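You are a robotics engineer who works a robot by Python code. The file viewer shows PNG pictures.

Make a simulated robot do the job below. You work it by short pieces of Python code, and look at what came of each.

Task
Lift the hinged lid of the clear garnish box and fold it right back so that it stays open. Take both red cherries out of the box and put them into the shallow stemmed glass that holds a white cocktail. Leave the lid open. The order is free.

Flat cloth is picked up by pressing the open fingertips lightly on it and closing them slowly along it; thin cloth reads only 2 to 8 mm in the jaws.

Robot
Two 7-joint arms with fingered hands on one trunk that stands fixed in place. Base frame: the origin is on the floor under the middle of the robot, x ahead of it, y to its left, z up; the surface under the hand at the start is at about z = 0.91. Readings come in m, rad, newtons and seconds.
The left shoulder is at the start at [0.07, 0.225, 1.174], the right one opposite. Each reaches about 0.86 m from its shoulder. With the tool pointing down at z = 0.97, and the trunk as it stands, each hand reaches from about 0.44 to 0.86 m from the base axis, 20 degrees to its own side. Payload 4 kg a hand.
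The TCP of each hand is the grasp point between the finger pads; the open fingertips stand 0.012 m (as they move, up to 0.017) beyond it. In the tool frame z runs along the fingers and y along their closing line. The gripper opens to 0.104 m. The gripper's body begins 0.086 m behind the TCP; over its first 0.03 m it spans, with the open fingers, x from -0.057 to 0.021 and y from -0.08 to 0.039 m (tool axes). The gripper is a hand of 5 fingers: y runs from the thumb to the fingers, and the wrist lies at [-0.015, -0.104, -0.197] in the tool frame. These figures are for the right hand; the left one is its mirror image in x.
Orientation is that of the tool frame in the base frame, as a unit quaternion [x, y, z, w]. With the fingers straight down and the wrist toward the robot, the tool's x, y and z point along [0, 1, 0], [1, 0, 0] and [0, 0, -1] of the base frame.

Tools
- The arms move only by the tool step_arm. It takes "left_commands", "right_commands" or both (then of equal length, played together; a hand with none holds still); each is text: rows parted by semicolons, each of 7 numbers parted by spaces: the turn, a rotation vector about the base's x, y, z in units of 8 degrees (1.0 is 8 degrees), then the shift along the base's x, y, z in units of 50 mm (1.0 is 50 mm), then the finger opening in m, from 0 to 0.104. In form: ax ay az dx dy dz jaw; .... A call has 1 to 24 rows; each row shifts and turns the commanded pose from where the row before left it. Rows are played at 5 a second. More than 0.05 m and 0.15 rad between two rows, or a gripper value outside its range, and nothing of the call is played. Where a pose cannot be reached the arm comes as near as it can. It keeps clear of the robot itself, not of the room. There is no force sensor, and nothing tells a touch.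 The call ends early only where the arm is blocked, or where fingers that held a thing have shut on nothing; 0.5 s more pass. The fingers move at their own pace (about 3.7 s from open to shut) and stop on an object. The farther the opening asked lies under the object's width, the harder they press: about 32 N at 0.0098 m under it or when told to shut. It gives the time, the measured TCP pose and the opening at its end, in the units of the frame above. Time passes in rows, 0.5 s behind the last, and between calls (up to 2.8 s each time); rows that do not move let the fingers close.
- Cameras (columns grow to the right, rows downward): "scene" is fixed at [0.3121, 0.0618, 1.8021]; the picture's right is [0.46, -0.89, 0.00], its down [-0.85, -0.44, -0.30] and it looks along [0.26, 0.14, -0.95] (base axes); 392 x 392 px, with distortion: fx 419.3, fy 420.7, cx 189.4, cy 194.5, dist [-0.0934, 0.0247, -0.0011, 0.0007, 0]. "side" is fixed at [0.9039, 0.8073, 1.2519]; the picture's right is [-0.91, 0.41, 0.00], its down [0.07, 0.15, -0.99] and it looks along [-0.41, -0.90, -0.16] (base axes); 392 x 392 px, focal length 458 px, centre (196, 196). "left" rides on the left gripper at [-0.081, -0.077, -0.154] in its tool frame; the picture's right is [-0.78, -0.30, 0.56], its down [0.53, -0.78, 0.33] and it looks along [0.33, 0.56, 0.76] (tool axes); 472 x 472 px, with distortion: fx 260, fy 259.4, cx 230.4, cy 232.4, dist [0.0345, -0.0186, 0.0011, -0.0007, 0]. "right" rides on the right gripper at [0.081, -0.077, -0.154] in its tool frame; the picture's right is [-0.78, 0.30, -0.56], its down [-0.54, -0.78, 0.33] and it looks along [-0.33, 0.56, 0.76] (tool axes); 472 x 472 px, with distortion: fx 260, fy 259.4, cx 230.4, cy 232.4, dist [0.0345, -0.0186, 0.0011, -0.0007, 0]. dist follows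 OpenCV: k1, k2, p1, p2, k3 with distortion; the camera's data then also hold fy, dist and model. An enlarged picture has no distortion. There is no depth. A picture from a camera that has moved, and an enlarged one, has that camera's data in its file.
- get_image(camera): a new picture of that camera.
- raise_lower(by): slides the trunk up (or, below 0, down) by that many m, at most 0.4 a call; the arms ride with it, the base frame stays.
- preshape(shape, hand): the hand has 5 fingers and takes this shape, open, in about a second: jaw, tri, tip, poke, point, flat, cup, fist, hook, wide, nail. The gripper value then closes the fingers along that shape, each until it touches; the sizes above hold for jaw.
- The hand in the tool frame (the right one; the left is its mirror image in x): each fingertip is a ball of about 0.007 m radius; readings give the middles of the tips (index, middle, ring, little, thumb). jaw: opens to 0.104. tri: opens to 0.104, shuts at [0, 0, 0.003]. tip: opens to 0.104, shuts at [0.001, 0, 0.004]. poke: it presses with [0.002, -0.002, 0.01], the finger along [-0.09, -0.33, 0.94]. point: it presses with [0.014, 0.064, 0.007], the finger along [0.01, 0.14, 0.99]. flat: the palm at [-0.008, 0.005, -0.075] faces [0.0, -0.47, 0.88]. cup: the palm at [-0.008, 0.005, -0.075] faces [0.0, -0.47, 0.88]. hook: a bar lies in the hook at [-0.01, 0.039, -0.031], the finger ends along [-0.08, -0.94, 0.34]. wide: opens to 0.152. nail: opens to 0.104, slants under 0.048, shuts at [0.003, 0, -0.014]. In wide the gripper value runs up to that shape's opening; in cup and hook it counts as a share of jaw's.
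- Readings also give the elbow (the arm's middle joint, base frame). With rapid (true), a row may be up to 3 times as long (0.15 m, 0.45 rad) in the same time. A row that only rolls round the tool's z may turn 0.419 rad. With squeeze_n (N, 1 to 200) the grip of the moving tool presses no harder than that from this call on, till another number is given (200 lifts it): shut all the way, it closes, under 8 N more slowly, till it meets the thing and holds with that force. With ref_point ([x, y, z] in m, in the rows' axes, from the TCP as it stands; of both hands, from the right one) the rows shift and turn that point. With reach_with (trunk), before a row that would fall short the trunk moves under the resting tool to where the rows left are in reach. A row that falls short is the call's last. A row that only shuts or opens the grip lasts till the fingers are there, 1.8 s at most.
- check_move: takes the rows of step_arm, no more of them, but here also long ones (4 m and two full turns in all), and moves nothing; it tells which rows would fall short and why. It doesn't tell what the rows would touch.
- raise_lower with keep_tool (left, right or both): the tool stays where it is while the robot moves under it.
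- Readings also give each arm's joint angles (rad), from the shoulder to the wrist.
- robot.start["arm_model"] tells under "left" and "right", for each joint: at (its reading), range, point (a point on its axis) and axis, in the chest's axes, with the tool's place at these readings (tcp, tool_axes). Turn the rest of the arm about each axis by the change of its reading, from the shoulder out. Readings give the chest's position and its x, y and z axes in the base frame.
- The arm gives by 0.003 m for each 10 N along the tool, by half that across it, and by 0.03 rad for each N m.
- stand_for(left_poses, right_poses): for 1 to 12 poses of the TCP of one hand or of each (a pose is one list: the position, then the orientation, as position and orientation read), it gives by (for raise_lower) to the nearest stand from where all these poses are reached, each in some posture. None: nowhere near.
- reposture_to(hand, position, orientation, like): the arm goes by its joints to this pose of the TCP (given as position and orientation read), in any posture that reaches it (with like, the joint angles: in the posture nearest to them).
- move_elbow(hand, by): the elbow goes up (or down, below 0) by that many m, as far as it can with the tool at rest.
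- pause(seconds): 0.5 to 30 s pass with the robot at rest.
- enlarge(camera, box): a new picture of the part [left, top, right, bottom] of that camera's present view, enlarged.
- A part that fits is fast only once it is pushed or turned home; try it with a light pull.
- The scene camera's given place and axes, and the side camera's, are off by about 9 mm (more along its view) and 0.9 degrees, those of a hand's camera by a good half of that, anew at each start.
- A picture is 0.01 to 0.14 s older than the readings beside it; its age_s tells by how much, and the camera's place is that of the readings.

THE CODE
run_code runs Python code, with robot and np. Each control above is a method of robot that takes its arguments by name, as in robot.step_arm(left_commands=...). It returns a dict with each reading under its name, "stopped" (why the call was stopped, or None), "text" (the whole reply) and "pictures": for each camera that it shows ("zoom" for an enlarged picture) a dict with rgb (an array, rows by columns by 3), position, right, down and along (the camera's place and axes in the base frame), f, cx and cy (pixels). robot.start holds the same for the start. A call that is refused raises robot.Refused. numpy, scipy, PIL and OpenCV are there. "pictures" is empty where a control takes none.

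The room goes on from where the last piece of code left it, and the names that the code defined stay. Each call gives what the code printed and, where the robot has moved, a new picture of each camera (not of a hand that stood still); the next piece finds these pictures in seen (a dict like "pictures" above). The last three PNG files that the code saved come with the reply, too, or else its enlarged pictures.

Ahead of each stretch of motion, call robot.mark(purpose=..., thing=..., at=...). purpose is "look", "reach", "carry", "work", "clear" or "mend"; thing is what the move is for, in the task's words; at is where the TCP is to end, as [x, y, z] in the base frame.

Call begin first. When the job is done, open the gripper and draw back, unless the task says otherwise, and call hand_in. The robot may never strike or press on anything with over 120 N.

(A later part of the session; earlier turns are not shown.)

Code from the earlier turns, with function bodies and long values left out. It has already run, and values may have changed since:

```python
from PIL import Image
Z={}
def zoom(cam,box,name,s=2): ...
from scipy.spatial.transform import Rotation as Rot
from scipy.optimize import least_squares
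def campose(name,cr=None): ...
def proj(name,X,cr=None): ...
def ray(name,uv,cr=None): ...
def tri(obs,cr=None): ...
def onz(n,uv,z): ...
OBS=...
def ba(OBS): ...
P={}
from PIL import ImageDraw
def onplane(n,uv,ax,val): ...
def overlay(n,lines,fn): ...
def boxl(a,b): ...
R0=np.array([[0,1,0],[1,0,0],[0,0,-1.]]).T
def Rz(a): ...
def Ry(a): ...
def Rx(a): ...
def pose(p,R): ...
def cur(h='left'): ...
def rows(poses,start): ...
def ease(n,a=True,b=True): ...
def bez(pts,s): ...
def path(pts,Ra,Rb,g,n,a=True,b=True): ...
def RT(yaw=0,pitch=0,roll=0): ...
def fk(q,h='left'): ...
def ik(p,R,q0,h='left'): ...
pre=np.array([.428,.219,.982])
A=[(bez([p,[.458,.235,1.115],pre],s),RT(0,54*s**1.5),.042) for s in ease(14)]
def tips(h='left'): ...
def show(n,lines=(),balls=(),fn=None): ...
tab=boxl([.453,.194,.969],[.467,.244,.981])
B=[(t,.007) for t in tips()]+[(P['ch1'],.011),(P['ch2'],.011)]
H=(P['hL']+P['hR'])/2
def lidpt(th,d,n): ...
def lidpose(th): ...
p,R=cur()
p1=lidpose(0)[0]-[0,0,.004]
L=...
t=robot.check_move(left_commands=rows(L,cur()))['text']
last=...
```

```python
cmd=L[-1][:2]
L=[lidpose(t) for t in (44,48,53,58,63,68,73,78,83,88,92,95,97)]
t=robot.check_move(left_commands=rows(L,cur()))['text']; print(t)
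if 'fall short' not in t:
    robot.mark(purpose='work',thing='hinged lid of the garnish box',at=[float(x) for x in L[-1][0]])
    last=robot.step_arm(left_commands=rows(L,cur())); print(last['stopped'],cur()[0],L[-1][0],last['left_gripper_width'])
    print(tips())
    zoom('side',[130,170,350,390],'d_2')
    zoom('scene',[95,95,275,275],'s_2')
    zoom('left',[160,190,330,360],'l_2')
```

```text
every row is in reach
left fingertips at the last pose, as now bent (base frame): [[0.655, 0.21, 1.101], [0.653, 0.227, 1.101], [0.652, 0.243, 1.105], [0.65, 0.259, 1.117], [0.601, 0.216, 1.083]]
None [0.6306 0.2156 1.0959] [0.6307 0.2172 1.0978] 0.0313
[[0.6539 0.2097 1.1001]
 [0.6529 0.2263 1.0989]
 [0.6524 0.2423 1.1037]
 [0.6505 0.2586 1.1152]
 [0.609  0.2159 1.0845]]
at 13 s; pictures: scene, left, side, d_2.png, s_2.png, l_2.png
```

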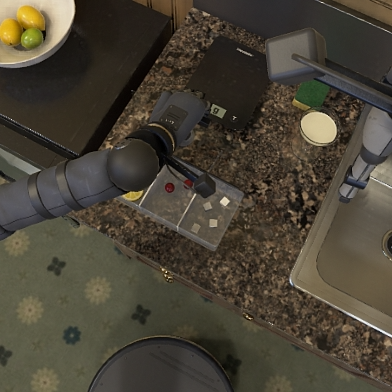

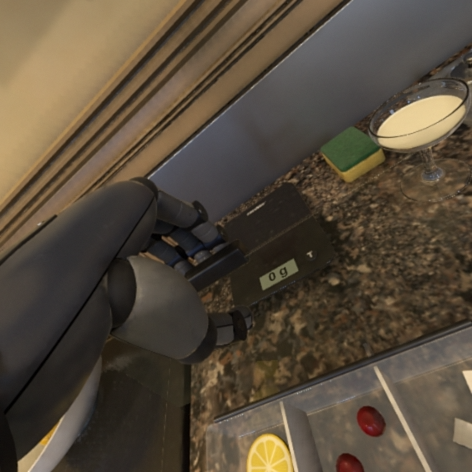

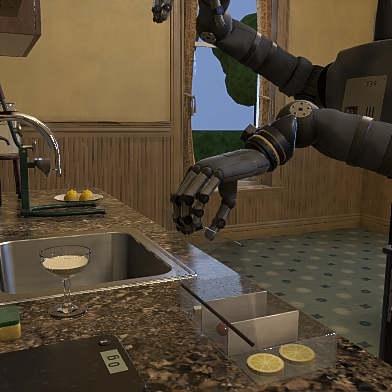

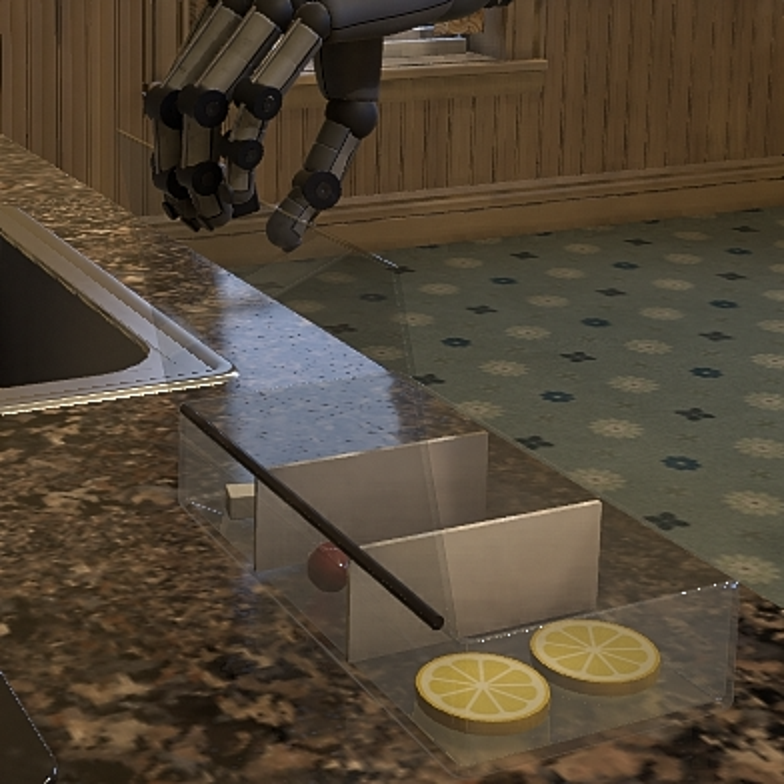

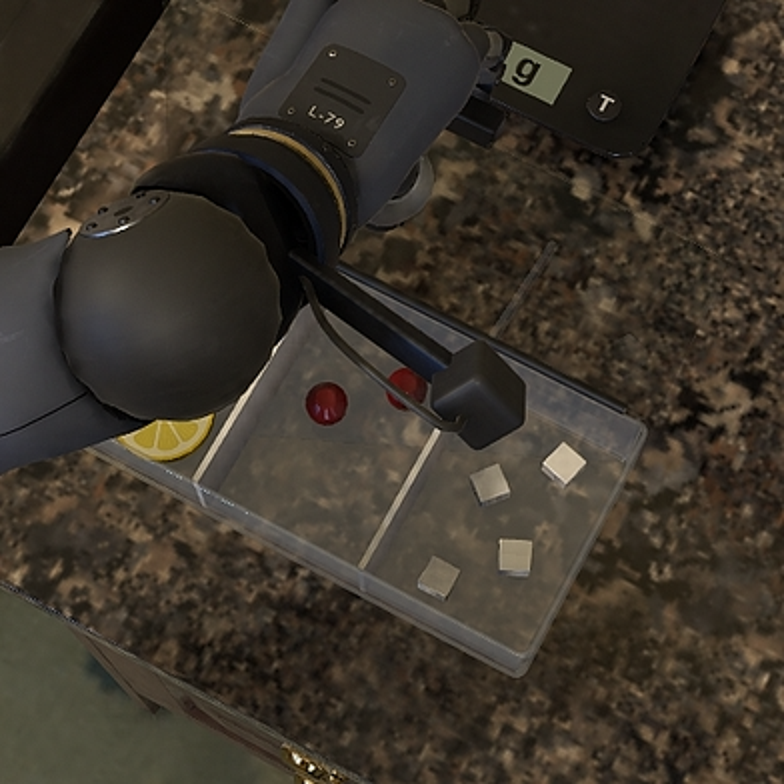

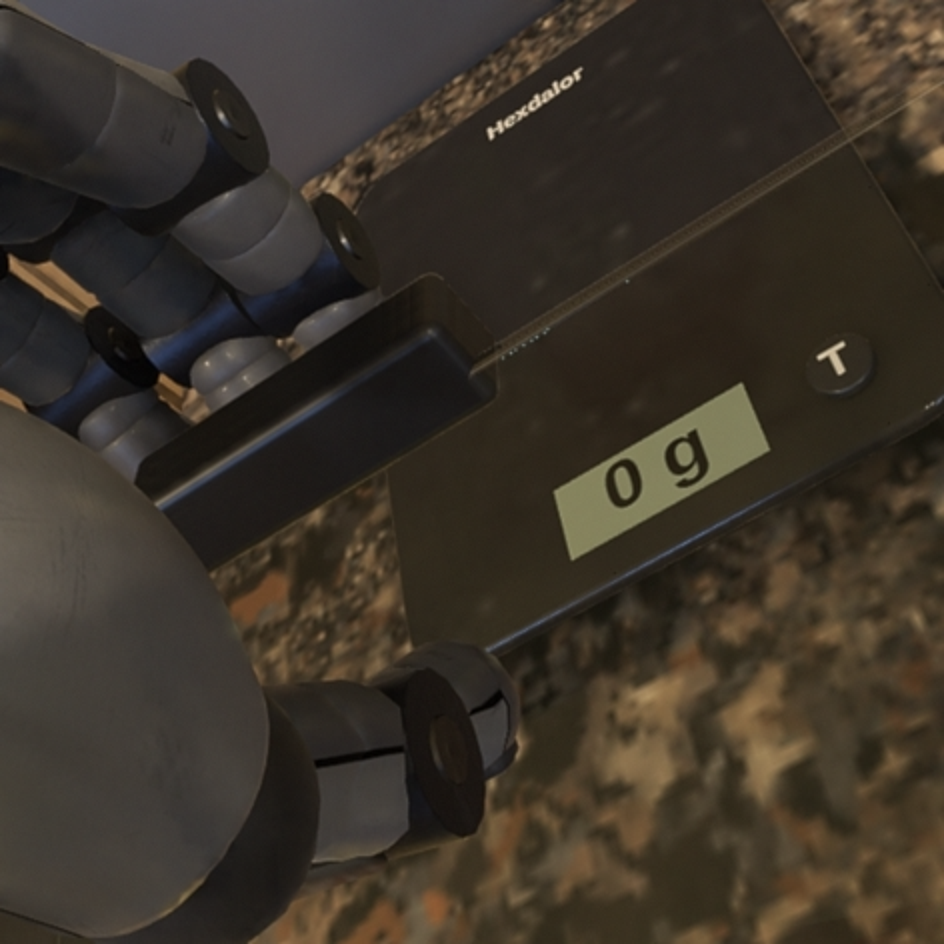

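```python
def ang(X): return np.degrees(np.arctan2(X[2]-H[2],-(X[0]-H[0]))), np.hypot(X[2]-H[2],X[0]-H[0])
for n,uv,y in [('d_2',(396,267),.352),('d_2',(120,131),.082),('l_2',(490,360),.192),('l_2',(435,275),.192)]:
    X=onplane(n,uv,1,y); print(X,ang(X))
for t in tips(): print(ang(t))
```

```text
[0.633  0.352  1.1074] (np.float64(101.73147850244236), np.float64(0.14436392990660685))
[0.6307 0.082  1.1059] (np.float64(100.9514081703268), np.float64(0.14238494682896122))
[0.6328 0.192  1.1056] (np.float64(101.82243189418872), np.float64(0.142495988812912))
[0.6403 0.192  1.115 ] (np.float64(103.83844533065947), np.float64(0.15333589368968614))
(np.float64(110.56638346582939), np.float64(0.14309401865135193))
(np.float64(110.35961031619127), np.float64(0.14169797608707535))
(np.float64(109.50825123006547), np.float64(0.14595253638565495))
(np.float64(107.44715218710033), np.float64(0.15634260606755188))
(np.float64(92.60006736515523), np.float64(0.11858084415897535))
at 13 s; pictures: none, as the robot has not moved
```

```python
def backpose(a,pitch,g):
    R=RT(0,pitch); f=lidpt(a,np.interp(a,[110,135],[.1425,.139]),0)
    return f-R@np.array([0,g/2+.008,.004]),R,g
L=[]
for i in range(1,11):
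    a=110.4+2.1*i; l=backpose(a,19-.7*i,round(.031+.0048*i,4)); L.append(l)
    th=l[0]+l[1]@np.array([0,-l[2]/2-.008,.003]); t=np.radians(101.5)
    print(a,l[0],l[2],th,(th-H)@np.array([np.sin(t),0,np.cos(t)]))
t=robot.check_move(left_commands=rows(L,cur()))['text']; print(t)
if 'fall short' not in t:
    robot.mark(purpose='work',thing='hinged lid of the garnish box',at=[float(x) for x in L[-1][0]])
    last=robot.step_arm(left_commands=rows(L,cur())); print(last['stopped'],cur()[0],L[-1][0],last['left_gripper_width'])
    for t in tips(): print(t,ang(t))
    zoom('side',[130,170,350,390],'d_2')
    zoom('scene',[95,95,275,275],'s_2')
```

```text
112.5 [0.6322 0.2172 1.0931] 0.0358 [0.6086 0.2172 1.0821] -0.018323725752762164
114.60000000000001 [0.6345 0.2172 1.0903] 0.0406 [0.6084 0.2172 1.0789] -0.017789995336468252
116.7 [0.6367 0.2172 1.0874] 0.0454 [0.6082 0.2172 1.0757] -0.017370022076322555
118.80000000000001 [0.6388 0.2172 1.0845] 0.0502 [0.6079 0.2172 1.0724] -0.017068346359446263
120.9 [0.6408 0.2172 1.0814] 0.055 [0.6074 0.2172 1.069 ] -0.016889370310940423
123.0 [0.6426 0.2172 1.0782] 0.0598 [0.6067 0.2172 1.0657] -0.01683735003831486
125.10000000000001 [0.6443 0.2172 1.075 ] 0.0646 [0.606  0.2172 1.0623] -0.016916388092521842
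127.2 [0.6459 0.2172 1.0717] 0.0694 [0.605  0.2172 1.0588] -0.01713042615582041
129.3 [0.6473 0.2172 1.0682] 0.0742 [0.604  0.2172 1.0554] -0.01748323796634445
131.4 [0.6486 0.2172 1.0648] 0.079 [0.6028 0.2172 1.0519] -0.017978422488893656
every row is in reach
left fingertips at the last pose, as now bent (base frame): [[0.672, 0.212, 1.067], [0.671, 0.229, 1.067], [0.671, 0.245, 1.071], [0.67, 0.261, 1.083], [0.626, 0.218, 1.058]]
None [0.6489 0.2188 1.0663] [0.6486 0.2172 1.0648] 0.0797
[0.6941 0.2122 1.0724] (np.float64(130.39424633622318), np.float64(0.13964928568382723))
[0.6944 0.2303 1.072 ] (np.float64(130.5852566969845), np.float64(0.139486204647149))
[0.6945 0.2466 1.0747] (np.float64(129.89828150079228), np.float64(0.14160685940788503))
[0.6898 0.2603 1.0885] (np.float64(125.14841251920508), np.float64(0.1496771324157516))
[0.6032 0.2184 1.0529] (np.float64(89.70868542178191), np.float64(0.08681281795422095))
at 15 s; pictures: scene, left, side, d_2.png, s_2.png
```

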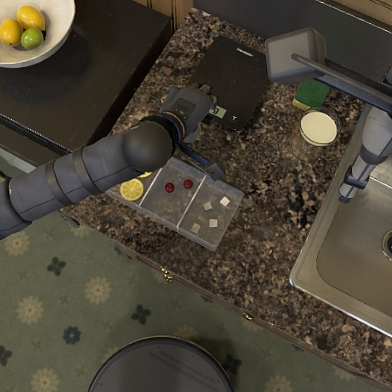

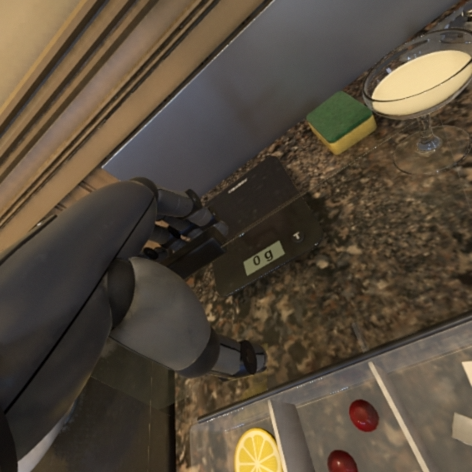

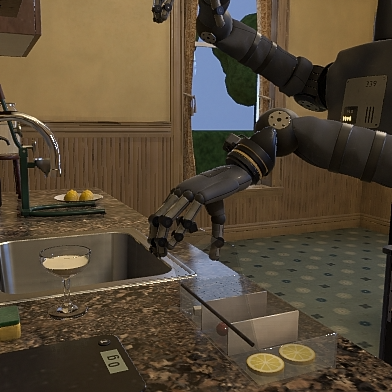

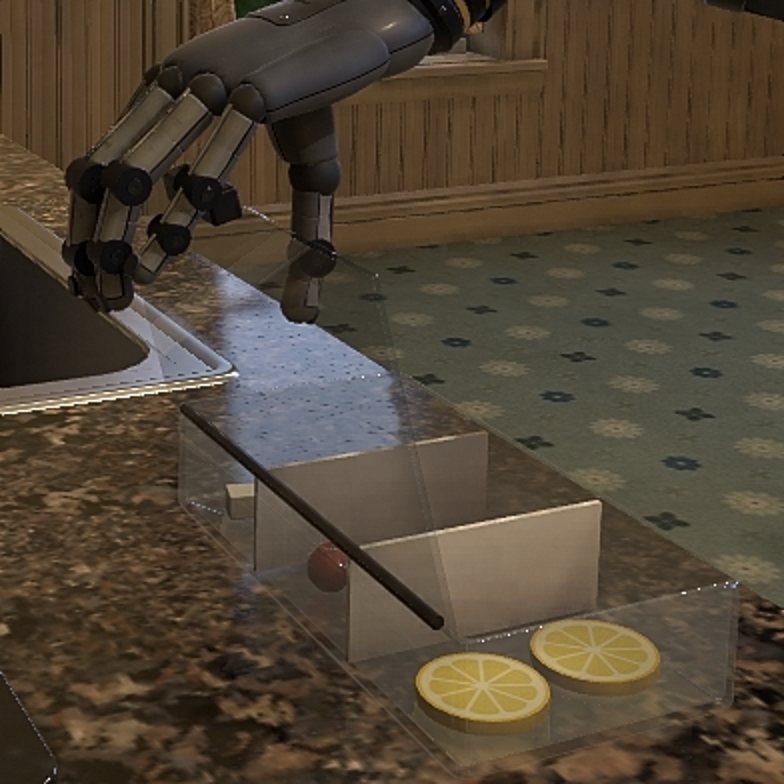

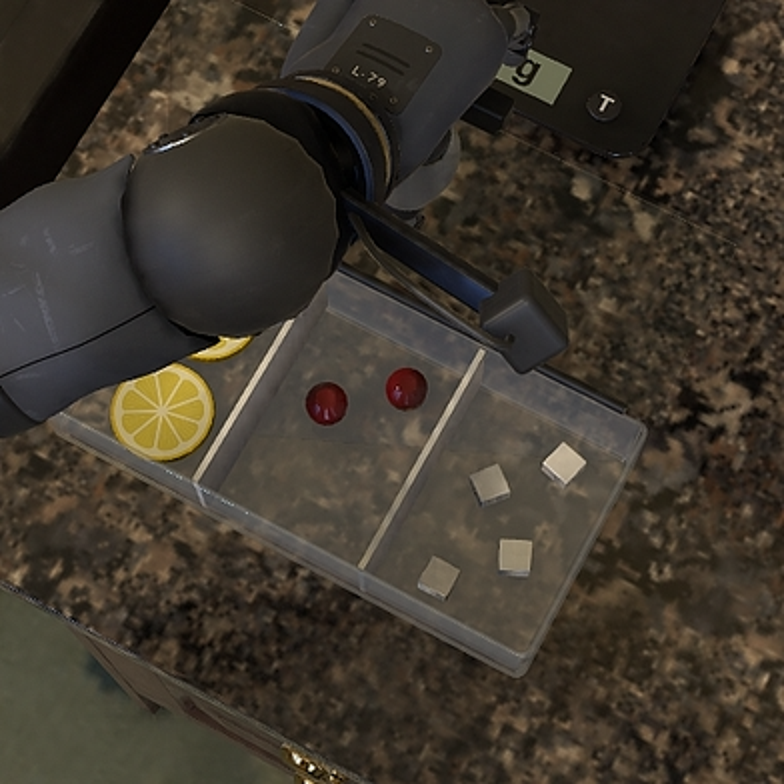

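```python
X=onplane('d_2',(377,273),1,.352); print(X,ang(X))
zoom('side',[145,185,235,275],'d_3'); show('d_3')
zoom('left',[130,170,300,340],'l_3'); show('l_3')
zoom('right',[0,130,140,270],'r_3'); show('r_3')
```

```text
[0.6403 0.352  1.1061] (np.float64(104.65269871173938), np.float64(0.14476137708584053))
at 15 s; pictures: d_3.png, l_3.png, r_3.png
```

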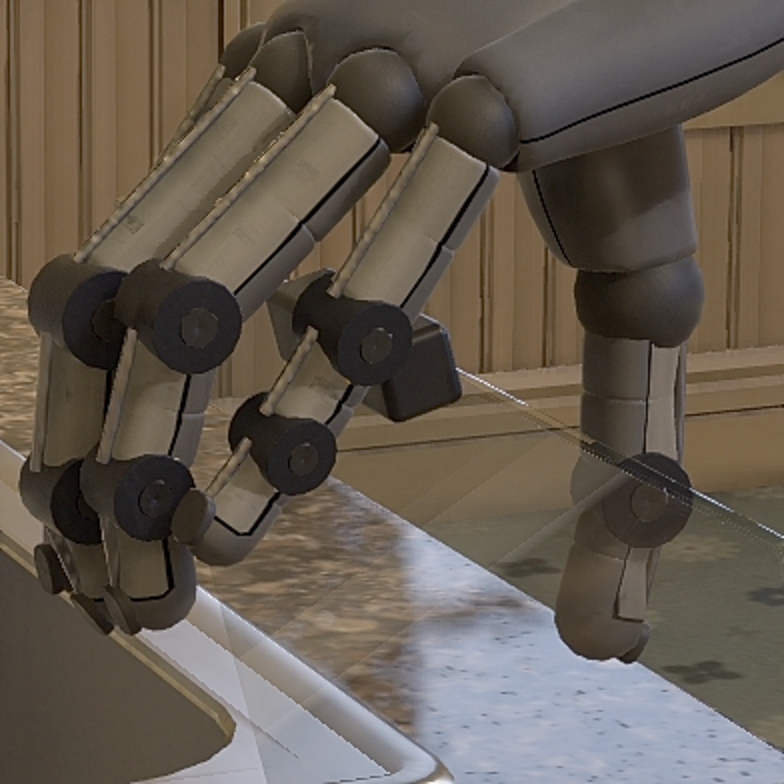

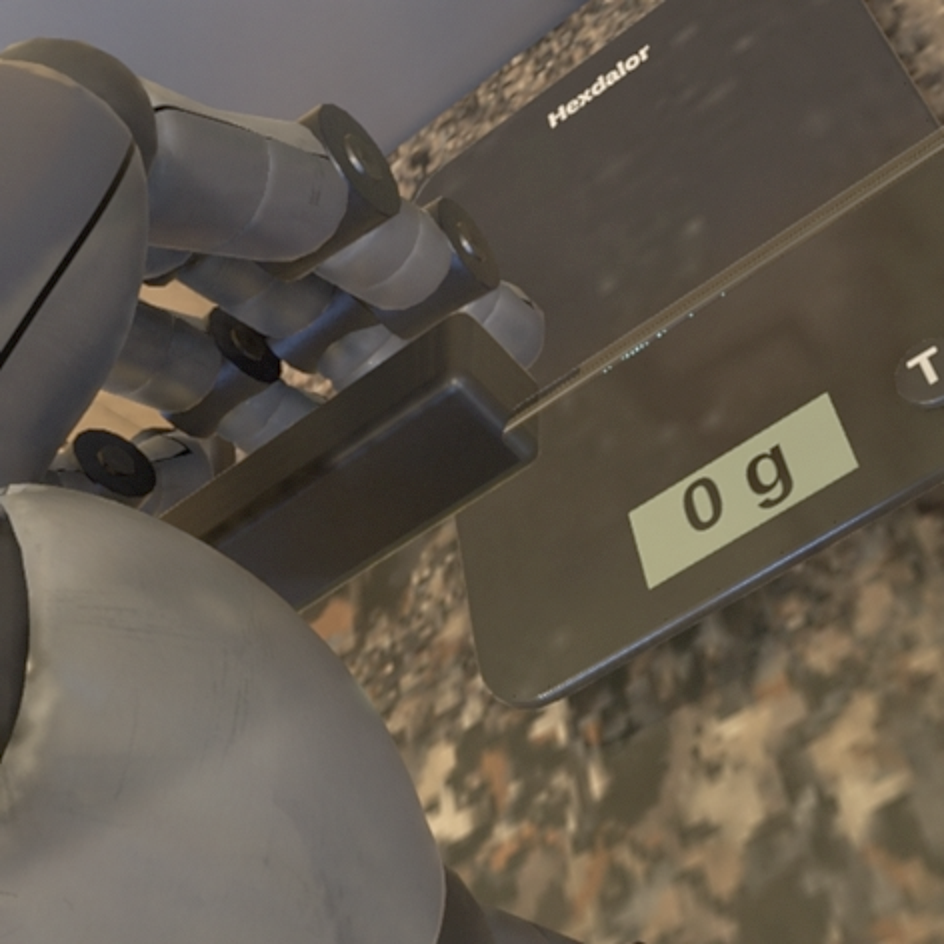

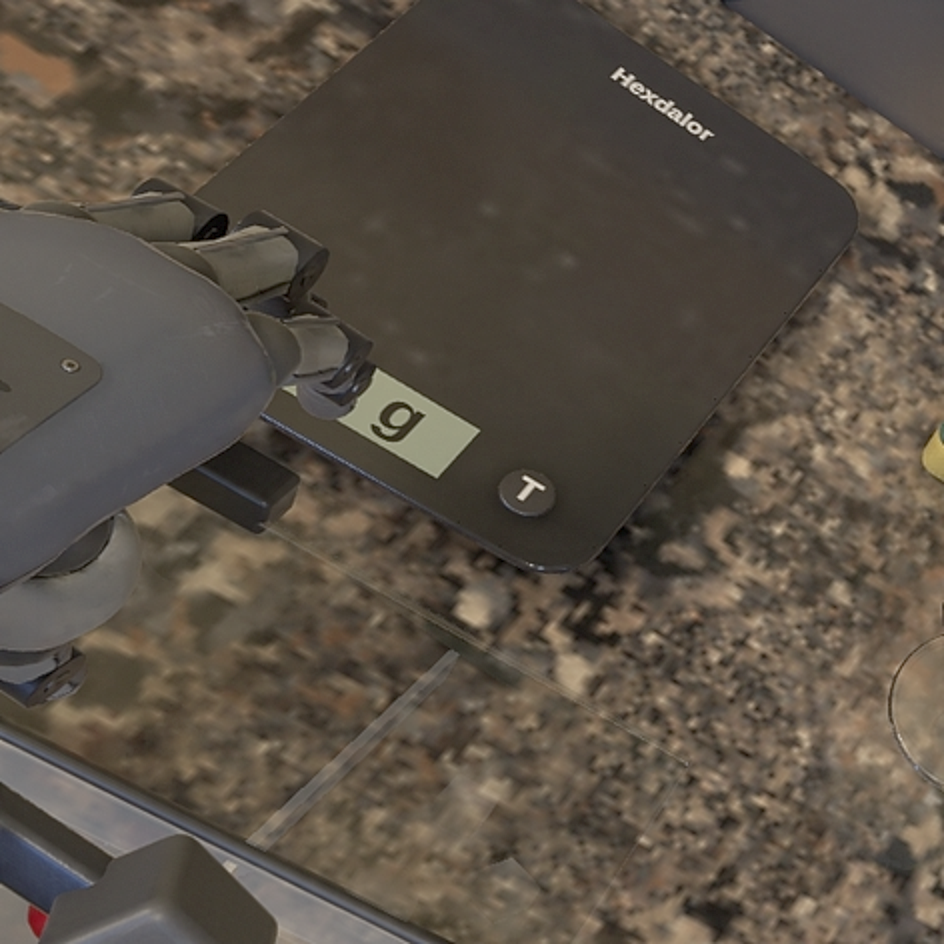

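```python
p,R=cur(); hov=np.array([.54,.215,1.065])
L=[]
for s in ease(12):
    L.append((bez([p,[.658,.218,1.15],[.555,.216,1.17],hov],s),RT(10*s*s,12+8*s+14*np.sin(np.pi*s)),.08))
ft=np.array(last['left_fingertips'])
def liddist(X):
    t=np.radians(105); v=X-H; d=v@np.array([-np.cos(t),0,np.sin(t)]); n=v@np.array([np.sin(t),0,np.cos(t)])
    return np.hypot(np.maximum(d-.152,0),np.maximum(np.abs(n-.005)-.007,0))
for l in L: print(l[0],liddist(ft@l[1].T+l[0])-.007)
t=robot.check_move(left_commands=rows(L,cur()))['text']; print(t)
if 'fall short' not in t and min((liddist(ft@l[1].T+l[0])-.007).min() for l in L)>.008:
    robot.mark(purpose='clear',thing='hinged lid of the garnish box',at=[float(x) for x in hov])
    last=robot.step_arm(left_commands=rows(L,cur())); print(last['stopped'],cur()[0])
    robot.mark(purpose='reach',thing='red cherry',at=[float(x) for x in P['ch1']])
    last=robot.preshape(shape='tip',hand='left'); print(last['text'])
```

```text
[0.6495 0.2187 1.0753] [0.0386 0.039  0.0383 0.0299 0.015 ]
[0.6486 0.2185 1.0888] [0.0331 0.0336 0.0328 0.0263 0.0179]
[0.6443 0.2183 1.1045] [0.0274 0.0275 0.0278 0.0281 0.0241]
[0.6351 0.2179 1.1196] [0.0278 0.0276 0.0292 0.0361 0.0346]
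[0.6211 0.2175 1.1311] [0.0335 0.0331 0.0354 0.0447 0.0492]
[0.6035 0.217  1.1364] [0.0358 0.0354 0.0379 0.05   0.0664]
[0.5849 0.2165 1.1342] [0.0359 0.0359 0.039  0.0535 0.0836]
[0.5682 0.216  1.1245] [0.0357 0.0364 0.0397 0.0548 0.0982]
[0.5552 0.2156 1.1094] [0.0377 0.0393 0.0424 0.0556 0.1082]
[0.5467 0.2153 1.0921] [0.0403 0.0423 0.0456 0.0576 0.1133]
[0.542  0.2151 1.0761] [0.0397 0.0421 0.0456 0.0575 0.1147]
[0.54  0.215 1.065] [0.0383 0.0409 0.0445 0.0563 0.1144]
every row is in reach
left fingertips at the last pose, as now bent (base frame): [[0.585, 0.216, 1.077], [0.582, 0.232, 1.077], [0.579, 0.249, 1.08], [0.57, 0.262, 1.092], [0.496, 0.206, 1.046]]
None [0.5394 0.2153 1.064 ]
time: 18.7
left_position: [0.5396, 0.2151, 1.0644]
left_orientation: [0.635, 0.753, 0.133, 0.111]
left_gripper_width: 0.0964
left_shape: tip
left_fingertips: [[-0.0001, 0.0584, 0.0024], [0.0091, -0.003, -0.0446], [0.0248, -0.0063, -0.0529], [0.0357, -0.0092, -0.0567], [-0.0004, -0.059, 0.0026]]
left_joint angles: [0.555, 0.812, -0.841, 2.183, 0.059, -1.421, 1.161]
left_elbow: [0.2079, 0.4548, 1.1519]
right_position: [0.542, -0.0074, 1.4396]
right_orientation: [0.708, 0.706, 0.0, -0.001]
right_gripper_width: 0.1038
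right_shape: jaw
right_fingertips: [[0.0068, 0.0573, 0.0028], [-0.011, 0.0598, 0.0036], [-0.0283, 0.0587, -0.0001], [-0.0437, 0.0572, -0.019], [0.0004, -0.0589, 0.0029]]
right_joint angles: [2.04, 0.248, -1.272, 1.417, -1.782, 1.792, -2.019]
right_elbow: [0.3561, -0.2864, 1.4973]
trunk travel left (down, up): [-0.839, 0.101]
chest position: [0.0007, 0.0005, 1.3442]
chest axes: [[1.0, 0.0, -0.0002], [0.0, 1.0, -0.0001], [0.0002, 0.0001, 1.0]]
at 19 s; pictures: scene, left, side
```

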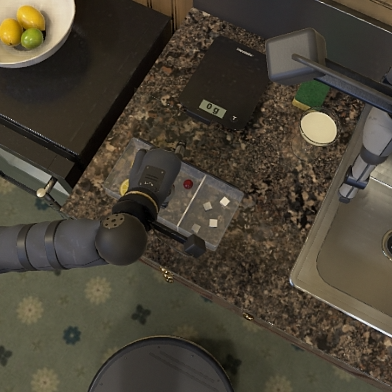

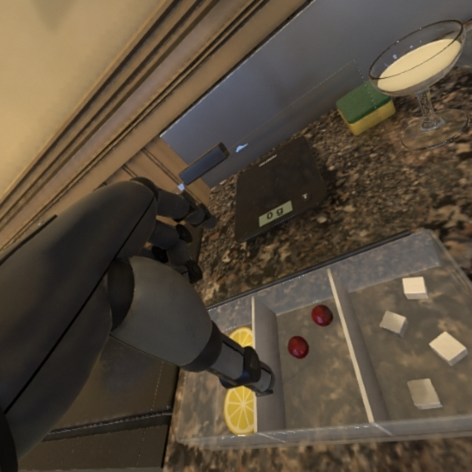

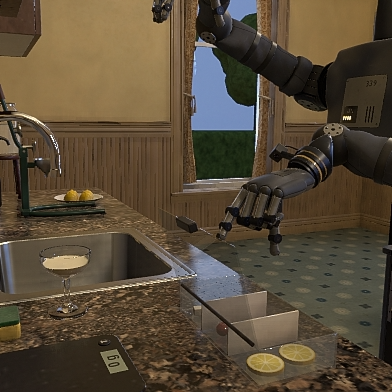

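```python
B=[(t,.007) for t in tips()]+[(P['ch1'],.011),(P['ch2'],.011)]
zoom('side',[205,165,305,265],'d_4'); show('d_4',[],B)
zoom('left',[120,160,290,330],'l_4'); show('l_4',[],B)
zoom('left',[215,255,395,435],'l_5'); show('l_5',boxl([.4755,.1736,.9125],[.599,.2607,.961]),B)
pose4=cur(); ft4=np.array(last['left_fingertips'])
```

```text
at 19 s; pictures: d_4.png, l_4.png, l_5.png
```

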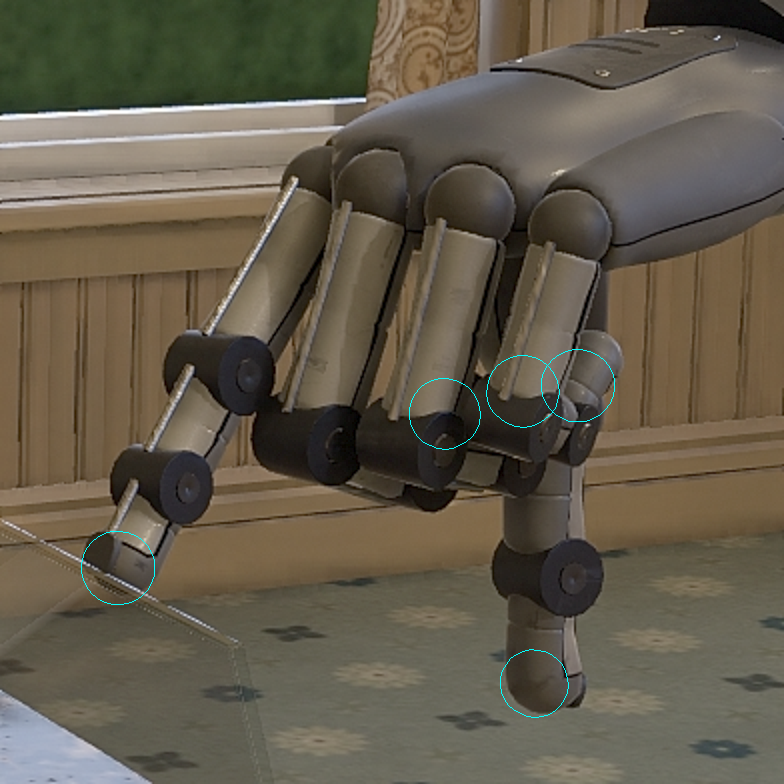

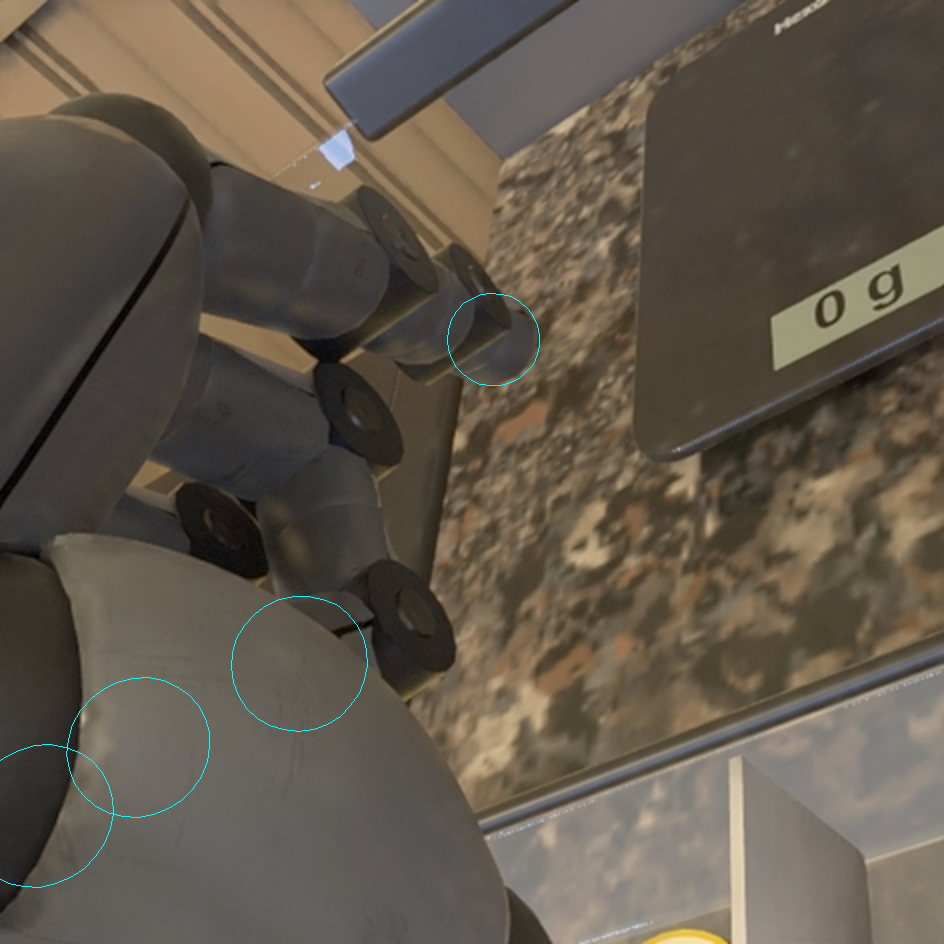

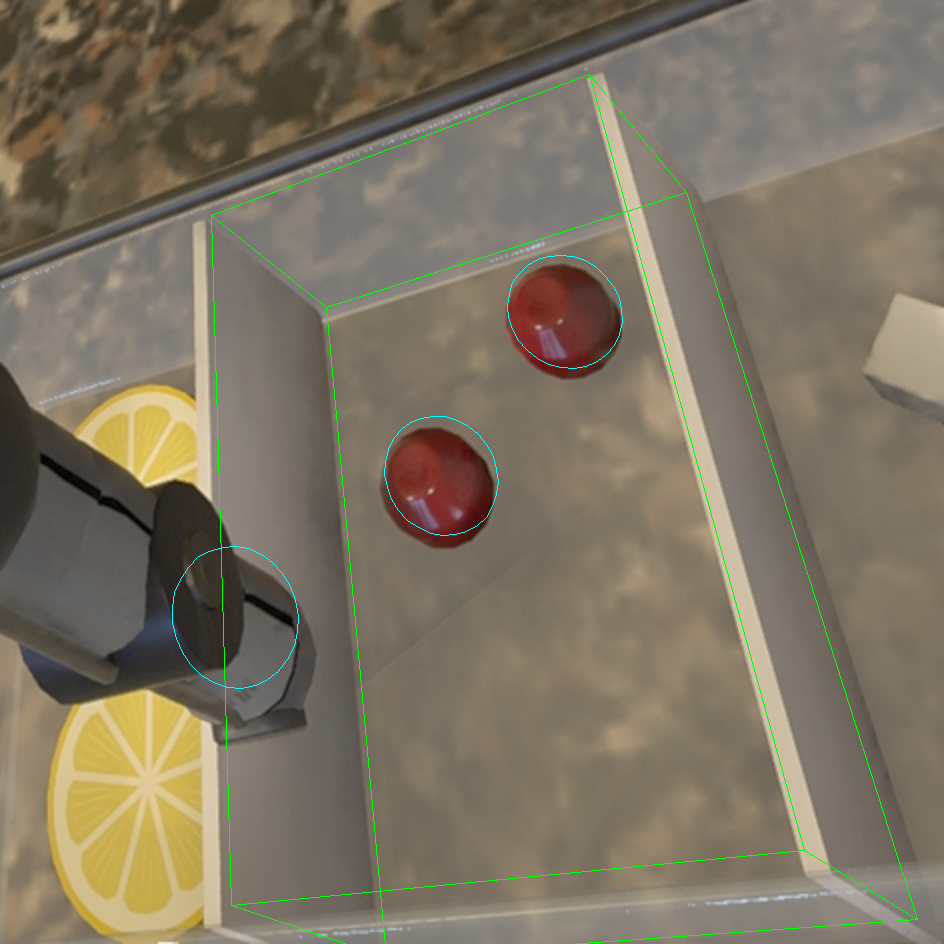

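```python
def totool(X,ps): return (X-ps[0])@ps[1]
def knuckle(obs,ps,h0=.008):
    # obs: (name,uv,sign)
    def f(v):
        r=[]
        for n,uv,s in obs:
            o,d=ray(n,uv); X=ps[0]+ps[1]@(v[:3]+[s*v[3],0,0]); r+=list(np.cross(X-o,d))
        return np.r_[r,.3*(v[3]-h0)]
    s=least_squares(f,[0,0,0,h0]); return s.x,round(float(np.linalg.norm(s.fun)),4)
for nm,a,b in [('iPIP',(247,374),('l_4',(398,238))),('iDIP',(187,486),('l_4',(480,287))),('mPIP',(337,444),('l_4',(359,413))),('mDIP',(440,480),('l_4',(413,612))),('rPIP',(444,448),('l_4',(220,528))),('tIP',(573,577),('l_5',(200,570)))]:
    print(nm,*knuckle([('d_4',a,1),(b[0],b[1],-1)],pose4))
def ontoolx(n,uv,x,ps):
    o,d=ray(n,uv); o=totool(o,ps); d=d@ps[1]; return o+d*(x-o[0])/d[0]
print('lPIP',ontoolx('d_4',(543,430),.053,pose4),'rDIP',ontoolx('d_4',(530,468),.034,pose4),'lDIP',ontoolx('d_4',(583,440),.046,pose4))
print('MCPs',ontoolx('d_4',(325,187),-.012,pose4),ontoolx('d_4',(375,192),.01,pose4),ontoolx('d_4',(470,207),.03,pose4),ontoolx('d_4',(569,230),.049,pose4))
oc,Rc=campose('l_4'); oct_=totool(oc,pose4); Rct=pose4[1].T@Rc
def poseof(n):
    o,R=campose(n); Rt=R@Rct.T; return o-Rt@oct_,Rt
ps=poseof('l_2')
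print('jaw31',ontoolx('l_2',(228,116),-.018,ps),ontoolx('l_2',(346,238),-.015,ps),ontoolx('l_2',(450,752),-.009,ps))
zoom('scene',[150,150,230,230],'s_5'); show('s_5',[],B)
zoom('side',[190,290,256,356],'d_5'); show('d_5',[],B)
print(tri(dict(l_5=(439,487),s_2=(326.5,403.5))),tri(dict(l_5=(564,321),s_2=(406,388.5),d_2=(330,567))))
for uv,z in [((597,75),.961),((817,872),.961),((201,224),.961),((213,925),.961),((326,322),.913),((705,203),.913),((620,230),.913)]: print(uv,onz('l_5',uv,z))
```

```text
iPIP [-0.0062  0.0433 -0.0402  0.0082] 0.0001
iDIP [-0.0031  0.0514 -0.0163  0.0073] 0.0002
mPIP [ 0.011   0.0315 -0.0322  0.0082] 0.0001
mDIP [ 0.0111  0.0031 -0.0316  0.0083] 0.0001
rPIP [ 0.0322  0.0253 -0.0371  0.0087] 0.0002
tIP [-0.0035 -0.0567 -0.021   0.0072] 0.0002
lPIP [ 0.053   0.0141 -0.0455] rDIP [ 0.034  -0.0048 -0.0387] lDIP [ 0.046  -0.004  -0.0465]
MCPs [-0.012   0.0256 -0.0809] [ 0.01    0.0323 -0.081 ] [ 0.03    0.0261 -0.0824] [ 0.049   0.0183 -0.0826]
jaw31 [-0.018   0.0345 -0.0381] [-0.015   0.0293 -0.0126] [-0.009  -0.0362 -0.0178]
(array([0.5479, 0.2339, 0.9223]), [np.float64(0.4), np.float64(0.4)]) (array([0.5743, 0.2017, 0.9224]), [np.float64(0.6), np.float64(0.1), np.float64(0.5)])
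(597, 75) [0.5983 0.1722 0.961 ]
(817, 872) [0.4731 0.1728 0.961 ]
(201, 224) [0.5979 0.2635 0.961 ]
(213, 925) [0.4733 0.2642 0.961 ]
(326, 322) [0.5953 0.261  0.913 ]
(705, 203) [0.5951 0.1707 0.913 ]
(620, 230) [0.595  0.1889 0.913 ]
at 19 s; pictures: s_5.png, d_5.png
```

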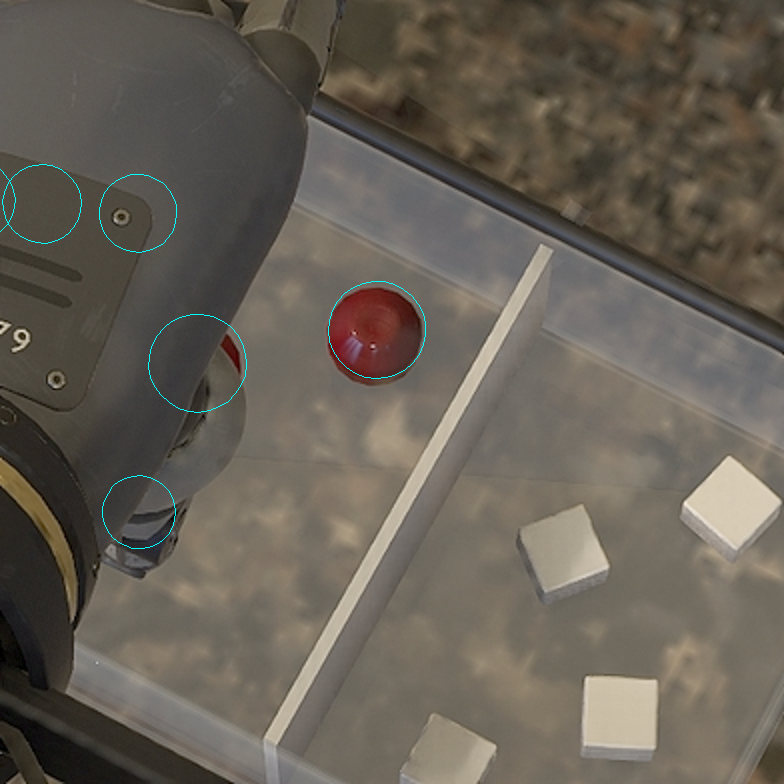

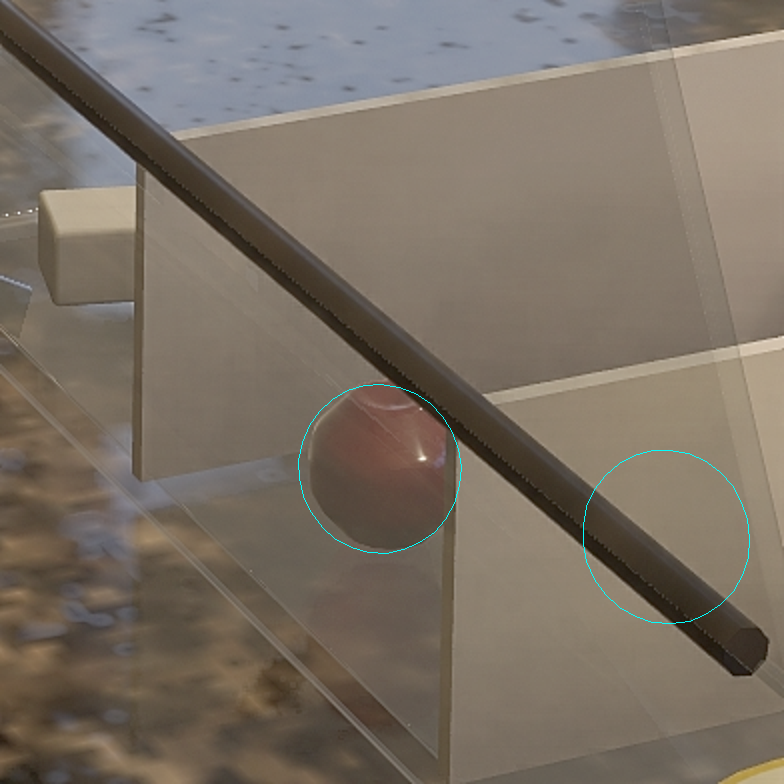

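```python
C1=np.array([.548,.234,.9223]);C2=np.array([.5743,.2017,.9224])
def seg(a,b,r0,r1,n=4):
    a=np.array(a);b=np.array(b); return [np.r_[a+(b-a)*t,r0+(r1-r0)*t] for t in np.linspace(0,1,n)]
def kn(c,r,h):
    c=np.array(c); out=[np.r_[c,r]]
    for s in(-1,1):
        for a in np.arange(8)*np.pi/4: out.append(np.r_[c+[s*(h-.002),(r-.002)*np.cos(a),(r-.002)*np.sin(a)],.002])
    return out
J31=dict(iP=[-.006,.036,-.038],iD=[-.003,.031,-.013],tI=[-.003,-.035,-.018],tM=[-.006,-.042,-.05])
J104=dict(iP=[-.0062,.0433,-.0402],iD=[-.0031,.0514,-.0163],tI=[-.0035,-.0567,-.021],tM=[-.006,-.05,-.052])
def hand(g):
    w=(g-.031)/.073; J={k:np.array(J31[k])*(1-w)+np.array(J104[k])*w for k in J31}
    it=np.array([0,g/2+.007,.0036]);tt=np.array([0,-g/2-.008,.003])
    S=[np.r_[it,.0068],np.r_[tt,.0072]]
    S+=[np.r_[it+[0,.004,.002],.004],np.r_[tt+[0,-.0045,.002],.004]]
    S+=seg(it,J['iD'],.0065,.0065)+seg(J['iD'],J['iP'],.007,.0075)+seg(J['iP'],[-.012,.0256,-.081],.008,.0105,6)+kn(J['iD'],.0076,.0073)+kn(J['iP'],.0085,.0082)
    S+=seg(tt,J['tI'],.007,.007)+seg(J['tI'],J['tM'],.008,.0105)+kn(J['tI'],.008,.0075)+seg(J['tM'],[-.008,-.035,-.09],.011,.018)
    for Pp,D,M,T in [([.011,.0315,-.0322],[.011,.003,-.0316],[.01,.0323,-.081],ft4[1]),([.032,.0253,-.037],[.027,-.003,-.0387],[.03,.026,-.082],ft4[2]),([.046,.015,-.0455],[.039,-.003,-.0465],[.048,.018,-.083],ft4[3])]:
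        S+=kn(Pp,.0088,.0083)+kn(D,.0078,.008)+seg(Pp,D,.0075,.007)+seg(Pp,M,.008,.0105,5)+seg(D,T,.0065,.0065,2)
    S+=seg([-.005,0,-.097],[.04,0,-.097],.017,.017)+seg([0,-.04,-.115],[.04,-.04,-.115],.02,.02)+[np.array([.015,-.07,-.15,.04]),np.array([.015,-.104,-.197,.05]),np.array([-.085,-.085,-.165,.03])]
    return np.array(S)
def dbox(X,a,b):
    q=np.abs(X-(np.array(a)+b)/2)-(np.array(b)-a)/2
    return np.linalg.norm(np.maximum(q,0),axis=1)+np.minimum(q.max(1),0)
BO=np.zeros(3)
def clear(p,R,S,ch=()):
    X=S[:,:3]@R.T+p; r=S[:,3]; Y=X-BO
    Xs=Y.copy(); Xs[:,0]+=np.clip(.964-Y[:,2],0,.06)*.065
    D=dict(floor=X[:,2]-.912,far=dbox(Xs,[.5995,.08,.9],[.607,.36,.969]),front=dbox(Y,[.470,.08,.9],[.476,.36,.9645]),dR=dbox(Y,[.47,.1707,.9],[.6,.174,.961]),dL=dbox(Y,[.47,.2622,.9],[.6,.2655,.961]),lid=liddist(Y))
    for i,c in enumerate(ch): D['c%d'%i]=np.linalg.norm(X-c,axis=1)-.011
    return {k:round(float((v-r).min()*1000),1) for k,v in D.items()}
def RG(yaw,pitch,roll): return Rz(yaw)@Rx(roll)@Ry(-pitch)@R0   # roll>0 leans the hand to -y
import itertools
def search(C,others,g,yaws):
    So,Sc=hand(g),hand(.021); out=[]
    for yaw,pi,ro in itertools.product(yaws,range(-10,31,5),range(-20,51,5)):
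        R=RG(yaw,pi,ro); best=None
        for dz in (0,.002,.004):
            pc=C+[0,0,dz]-R@np.array([0,0,.003])
            a=clear(pc,R,So,others);b=clear(pc,R,Sc,others)
            fl=min(a.pop('floor'),b.pop('floor'))
            sc=min(min(a.values()),min(b.values()),fl*2+1)-dz*300
            if best is None or sc>best[0]: best=(round(sc,1),yaw,pi,ro,dz,fl,a)
        out.append(best)
    return out
for C,o,g in ((C1,[C2],.034),(C2,[],.028)):
    res=search(C,o,g,range(-60,121,10))
    for yaw in range(-60,121,10): print(max([r for r in res if r[1]==yaw],key=lambda r:r[0]))
    print()
```

```text
(-2.0, -60, -10, 30, 0.002, 1.4, {'far': 15.6, 'front': 15.7, 'dR': -0.7, 'dL': -0.7, 'lid': 17.8, 'c0': -1.4})
(-1.8, -50, 0, 25, 0, 3.0, {'far': 15.0, 'front': 11.9, 'dR': 6.9, 'dL': -1.6, 'lid': 17.5, 'c0': -1.8})
(-0.5, -40, 5, 15, 0, 1.0, {'far': 11.4, 'front': 13.5, 'dR': 15.1, 'dL': -0.2, 'lid': 13.6, 'c0': -0.5})
(2.7, -30, 10, 15, 0.004, 2.9, {'far': 16.7, 'front': 8.5, 'dR': 21.1, 'dL': 4.7, 'lid': 14.9, 'c0': 3.9})
(5.1, -20, 10, 15, 0.004, 2.9, {'far': 17.7, 'front': 7.6, 'dR': 24.7, 'dL': 6.3, 'lid': 12.8, 'c0': 6.9})
(6.2, -10, 5, 15, 0.004, 5.0, {'far': 13.0, 'front': 13.0, 'dR': 28.7, 'dL': 7.4, 'lid': 10.7, 'c0': 8.5})
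(7.6, 0, 5, 20, 0.004, 5.1, {'far': 10.4, 'front': 14.9, 'dR': 25.7, 'dL': 10.3, 'lid': 8.8, 'c0': 11.5})
(6.4, 10, 10, 30, 0.004, 3.3, {'far': 8.9, 'front': 15.7, 'dR': 7.6, 'dL': 17.6, 'lid': 7.9, 'c0': 12.7})
(5.8, 20, 10, 20, 0.004, 3.0, {'far': 7.1, 'front': 20.4, 'dR': 12.0, 'dL': 10.3, 'lid': 8.1, 'c0': 20.0})
(5.0, 30, 10, 15, 0.004, 2.9, {'far': 7.1, 'front': 25.8, 'dR': 9.7, 'dL': 6.2, 'lid': 9.3, 'c0': 25.7})
(2.4, 40, 10, 15, 0.004, 2.9, {'far': 7.1, 'front': 33.4, 'dR': 4.7, 'dL': 3.6, 'lid': 9.7, 'c0': 29.7})
(-0.1, 50, 10, 15, 0.004, 2.9, {'far': 8.5, 'front': 38.8, 'dR': 1.1, 'dL': 1.7, 'lid': 11.0, 'c0': 27.1})
(-2.8, 60, 15, 5, 0.004, 0.7, {'far': 20.6, 'front': 26.1, 'dR': -1.6, 'dL': -1.5, 'lid': 21.1, 'c0': 22.5})
(-4.1, 70, 15, 0, 0.002, -1.4, {'far': 27.8, 'front': 20.8, 'dR': -3.5, 'dL': -3.3, 'lid': 11.6, 'c0': 17.7})
(-5.5, 80, 10, 25, 0, -0.8, {'far': 6.6, 'front': 46.9, 'dR': -5.4, 'dL': -5.5, 'lid': -2.0, 'c0': 8.0})
(-6.0, 90, 15, -20, 0, -3.0, {'far': 39.0, 'front': -1.3, 'dR': -5.5, 'dL': -6.0, 'lid': 21.3, 'c0': 7.3})
(-5.8, 100, 15, -20, 0.002, -1.0, {'far': 34.1, 'front': 0.1, 'dR': -5.2, 'dL': -4.6, 'lid': 1.2, 'c0': 2.4})
(-5.8, 110, 15, 0, 0, -3.4, {'far': 13.8, 'front': 18.8, 'dR': -0.2, 'dL': -5.4, 'lid': -3.2, 'c0': -5.6})
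(-6.3, 120, 0, -20, 0, 2.9, {'far': 26.0, 'front': -1.8, 'dR': 10.6, 'dL': -6.3, 'lid': -1.0, 'c0': -1.8})

(-4.6, -60, 25, 15, 0.004, -2.2, {'far': 3.7, 'front': 30.7, 'dR': -3.3, 'dL': 1.9, 'lid': -2.0})
(-4.4, -50, 20, 10, 0.002, -2.4, {'far': -2.3, 'front': 33.0, 'dR': -3.5, 'dL': 13.2, 'lid': -3.7})
(-4.6, -40, 20, 10, 0.002, -2.4, {'far': -1.9, 'front': 28.1, 'dR': -2.3, 'dL': 18.7, 'lid': -4.0})
(-5.2, -30, 25, 10, 0.004, -2.4, {'far': -0.6, 'front': 19.7, 'dR': 1.3, 'dL': 16.5, 'lid': -4.0})
(-6.3, -20, 25, 25, 0.004, -1.4, {'far': -1.9, 'front': 10.7, 'dR': -4.3, 'dL': 32.3, 'lid': -5.1})
(-6.6, -10, 30, 25, 0.004, -3.2, {'far': -2.5, 'front': 4.9, 'dR': -2.6, 'dL': 32.6, 'lid': -5.3})
(-7.4, 0, 25, 20, 0.002, -3.8, {'far': -4.6, 'front': 17.0, 'dR': -6.5, 'dL': 32.5, 'lid': -6.8})
(-7.4, 10, 20, -15, 0.002, -2.2, {'far': -5.7, 'front': 24.7, 'dR': 10.1, 'dL': -4.5, 'lid': -6.8})
(-6.5, 20, 25, -20, 0.004, -1.8, {'far': -2.1, 'front': 12.8, 'dR': 0.6, 'dL': -2.9, 'lid': -5.3})
(-6.8, 30, 15, -20, 0, -2.2, {'far': -4.4, 'front': 21.6, 'dR': -3.1, 'dL': -3.5, 'lid': -6.8})
(-5.9, 40, 10, -20, 0, -0.4, {'far': -3.5, 'front': 27.1, 'dR': -5.9, 'dL': -1.0, 'lid': -5.7})
(-5.2, 50, 0, -20, 0, 3.0, {'far': -3.4, 'front': 36.6, 'dR': -4.8, 'dL': -1.0, 'lid': -5.2})
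(-4.8, 60, -10, -20, 0, -0.4, {'far': -1.9, 'front': 41.3, 'dR': -3.1, 'dL': -3.3, 'lid': -4.8})
(-6.8, 70, -10, -20, 0, -0.4, {'far': 3.4, 'front': 34.2, 'dR': -6.8, 'dL': 1.6, 'lid': -1.9})
(-7.4, 80, 20, 15, 0, -4.2, {'far': -5.2, 'front': 58.7, 'dR': -5.8, 'dL': 31.6, 'lid': -6.2})
(-7.8, 90, 20, 10, 0, -4.4, {'far': -3.2, 'front': 53.5, 'dR': -6.1, 'dL': 30.0, 'lid': -6.7})
(-7.6, 100, 5, 0, 0, 1.3, {'far': 0.6, 'front': 42.1, 'dR': -7.6, 'dL': 19.3, 'lid': -2.9})
(-7.4, 110, -10, 5, 0, -0.6, {'far': -3.7, 'front': 41.2, 'dR': -7.4, 'dL': 7.6, 'lid': -3.1})
(-8.2, 120, -10, 0, 0, -0.6, {'far': -4.1, 'front': 36.1, 'dR': -5.6, 'dL': 10.3, 'lid': -8.2})
at 19 s; pictures: none, as the robot has not moved
```

```python
def go(L,purpose,thing,**kw):
    global last
    t=robot.check_move(left_commands=rows(L,cur()))['text']
    if 'fall short' in t: print(t); raise SystemExit
    robot.mark(purpose=purpose,thing=thing,at=[float(x) for x in L[-1][0]])
    last=robot.step_arm(left_commands=rows(L,cur()),**kw)
    print('stopped',last['stopped'],'at',cur()[0],'aim',L[-1][0],'rot err',Rot.from_matrix(cur()[1]@L[-1][1].T).as_rotvec(),'g',last['left_gripper_width'],last['left_fingertips'][0],last['left_fingertips'][4])
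R1=RG(0,6,20); G1=C1+[0,0,.001]-R1@np.array([0,0,.003])
p,R=cur(); pg=G1+[-.002,-.006,.05]
L=path([p,pg+[-.003,-.003,.04],pg],R,R1,.038,11)
for i,l in enumerate(L): print(l[0],clear(l[0],l[1],hand(max(.038,.104-.005*i)),[C1,C2]))
assert min(min(clear(l[0],l[1],hand(max(.038,.104-.005*i)),[C1,C2]).values()) for i,l in enumerate(L))>5
go(L,'reach','red cherry')
B=[(t,.007) for t in tips()[[0,4]]]+[(C1,.011),(C2,.011)]
pose6=cur()
zoom('side',[190,230,290,330],'d_6'); show('d_6',[],B)
zoom('left',[160,185,350,375],'l_6'); show('l_6',[],B)
```

```text
[0.5399 0.2158 1.0604] {'floor': 118.2, 'far': 100.9, 'front': 65.9, 'dR': 76.1, 'dL': 87.2, 'lid': 25.7, 'c0': 115.9, 'c1': 127.7}
[0.5403 0.217  1.0539] {'floor': 113.4, 'far': 92.8, 'front': 61.3, 'dR': 72.8, 'dL': 81.7, 'lid': 25.0, 'c0': 110.2, 'c1': 122.5}
[0.5408 0.2185 1.0452] {'floor': 106.6, 'far': 82.3, 'front': 55.0, 'dR': 68.3, 'dL': 74.5, 'lid': 23.6, 'c0': 102.6, 'c1': 116.0}
[0.5415 0.2201 1.0349] {'floor': 98.5, 'far': 70.2, 'front': 47.5, 'dR': 63.2, 'dL': 66.0, 'lid': 21.6, 'c0': 93.9, 'c1': 108.5}
[0.5423 0.2217 1.0238] {'floor': 89.5, 'far': 57.2, 'front': 39.7, 'dR': 58.4, 'dL': 57.1, 'lid': 19.4, 'c0': 84.4, 'c1': 95.9}
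[0.5431 0.2232 1.0126] {'floor': 80.4, 'far': 44.4, 'front': 32.5, 'dR': 54.4, 'dL': 48.5, 'lid': 17.3, 'c0': 75.0, 'c1': 83.0}
[0.5438 0.2245 1.002 ] {'floor': 71.7, 'far': 32.6, 'front': 27.0, 'dR': 51.5, 'dL': 40.9, 'lid': 15.5, 'c0': 66.0, 'c1': 70.9}
[0.5445 0.2255 0.9927] {'floor': 64.1, 'far': 23.0, 'front': 23.9, 'dR': 49.8, 'dL': 34.9, 'lid': 14.2, 'c0': 58.0, 'c1': 60.4}
[0.545  0.2262 0.985 ] {'floor': 57.8, 'far': 15.7, 'front': 23.5, 'dR': 47.4, 'dL': 30.7, 'lid': 13.7, 'c0': 51.2, 'c1': 51.8}
[0.5454 0.2267 0.9794] {'floor': 53.3, 'far': 12.3, 'front': 24.8, 'dR': 45.5, 'dL': 28.1, 'lid': 14.0, 'c0': 45.9, 'c1': 45.6}
[0.5457 0.227  0.9761] {'floor': 50.7, 'far': 12.4, 'front': 26.6, 'dR': 44.5, 'dL': 26.9, 'lid': 15.1, 'c0': 42.1, 'c1': 41.8}
stopped None at [0.5462 0.2258 0.9781] aim [0.5457 0.227  0.9761] rot err [ 0.0023 -0.0006  0.0027] g 0.037 [0.0, 0.0264, 0.0032] [-0.0005, -0.0276, 0.0028]
at 22 s; pictures: scene, left, side, d_6.png, l_6.png
```

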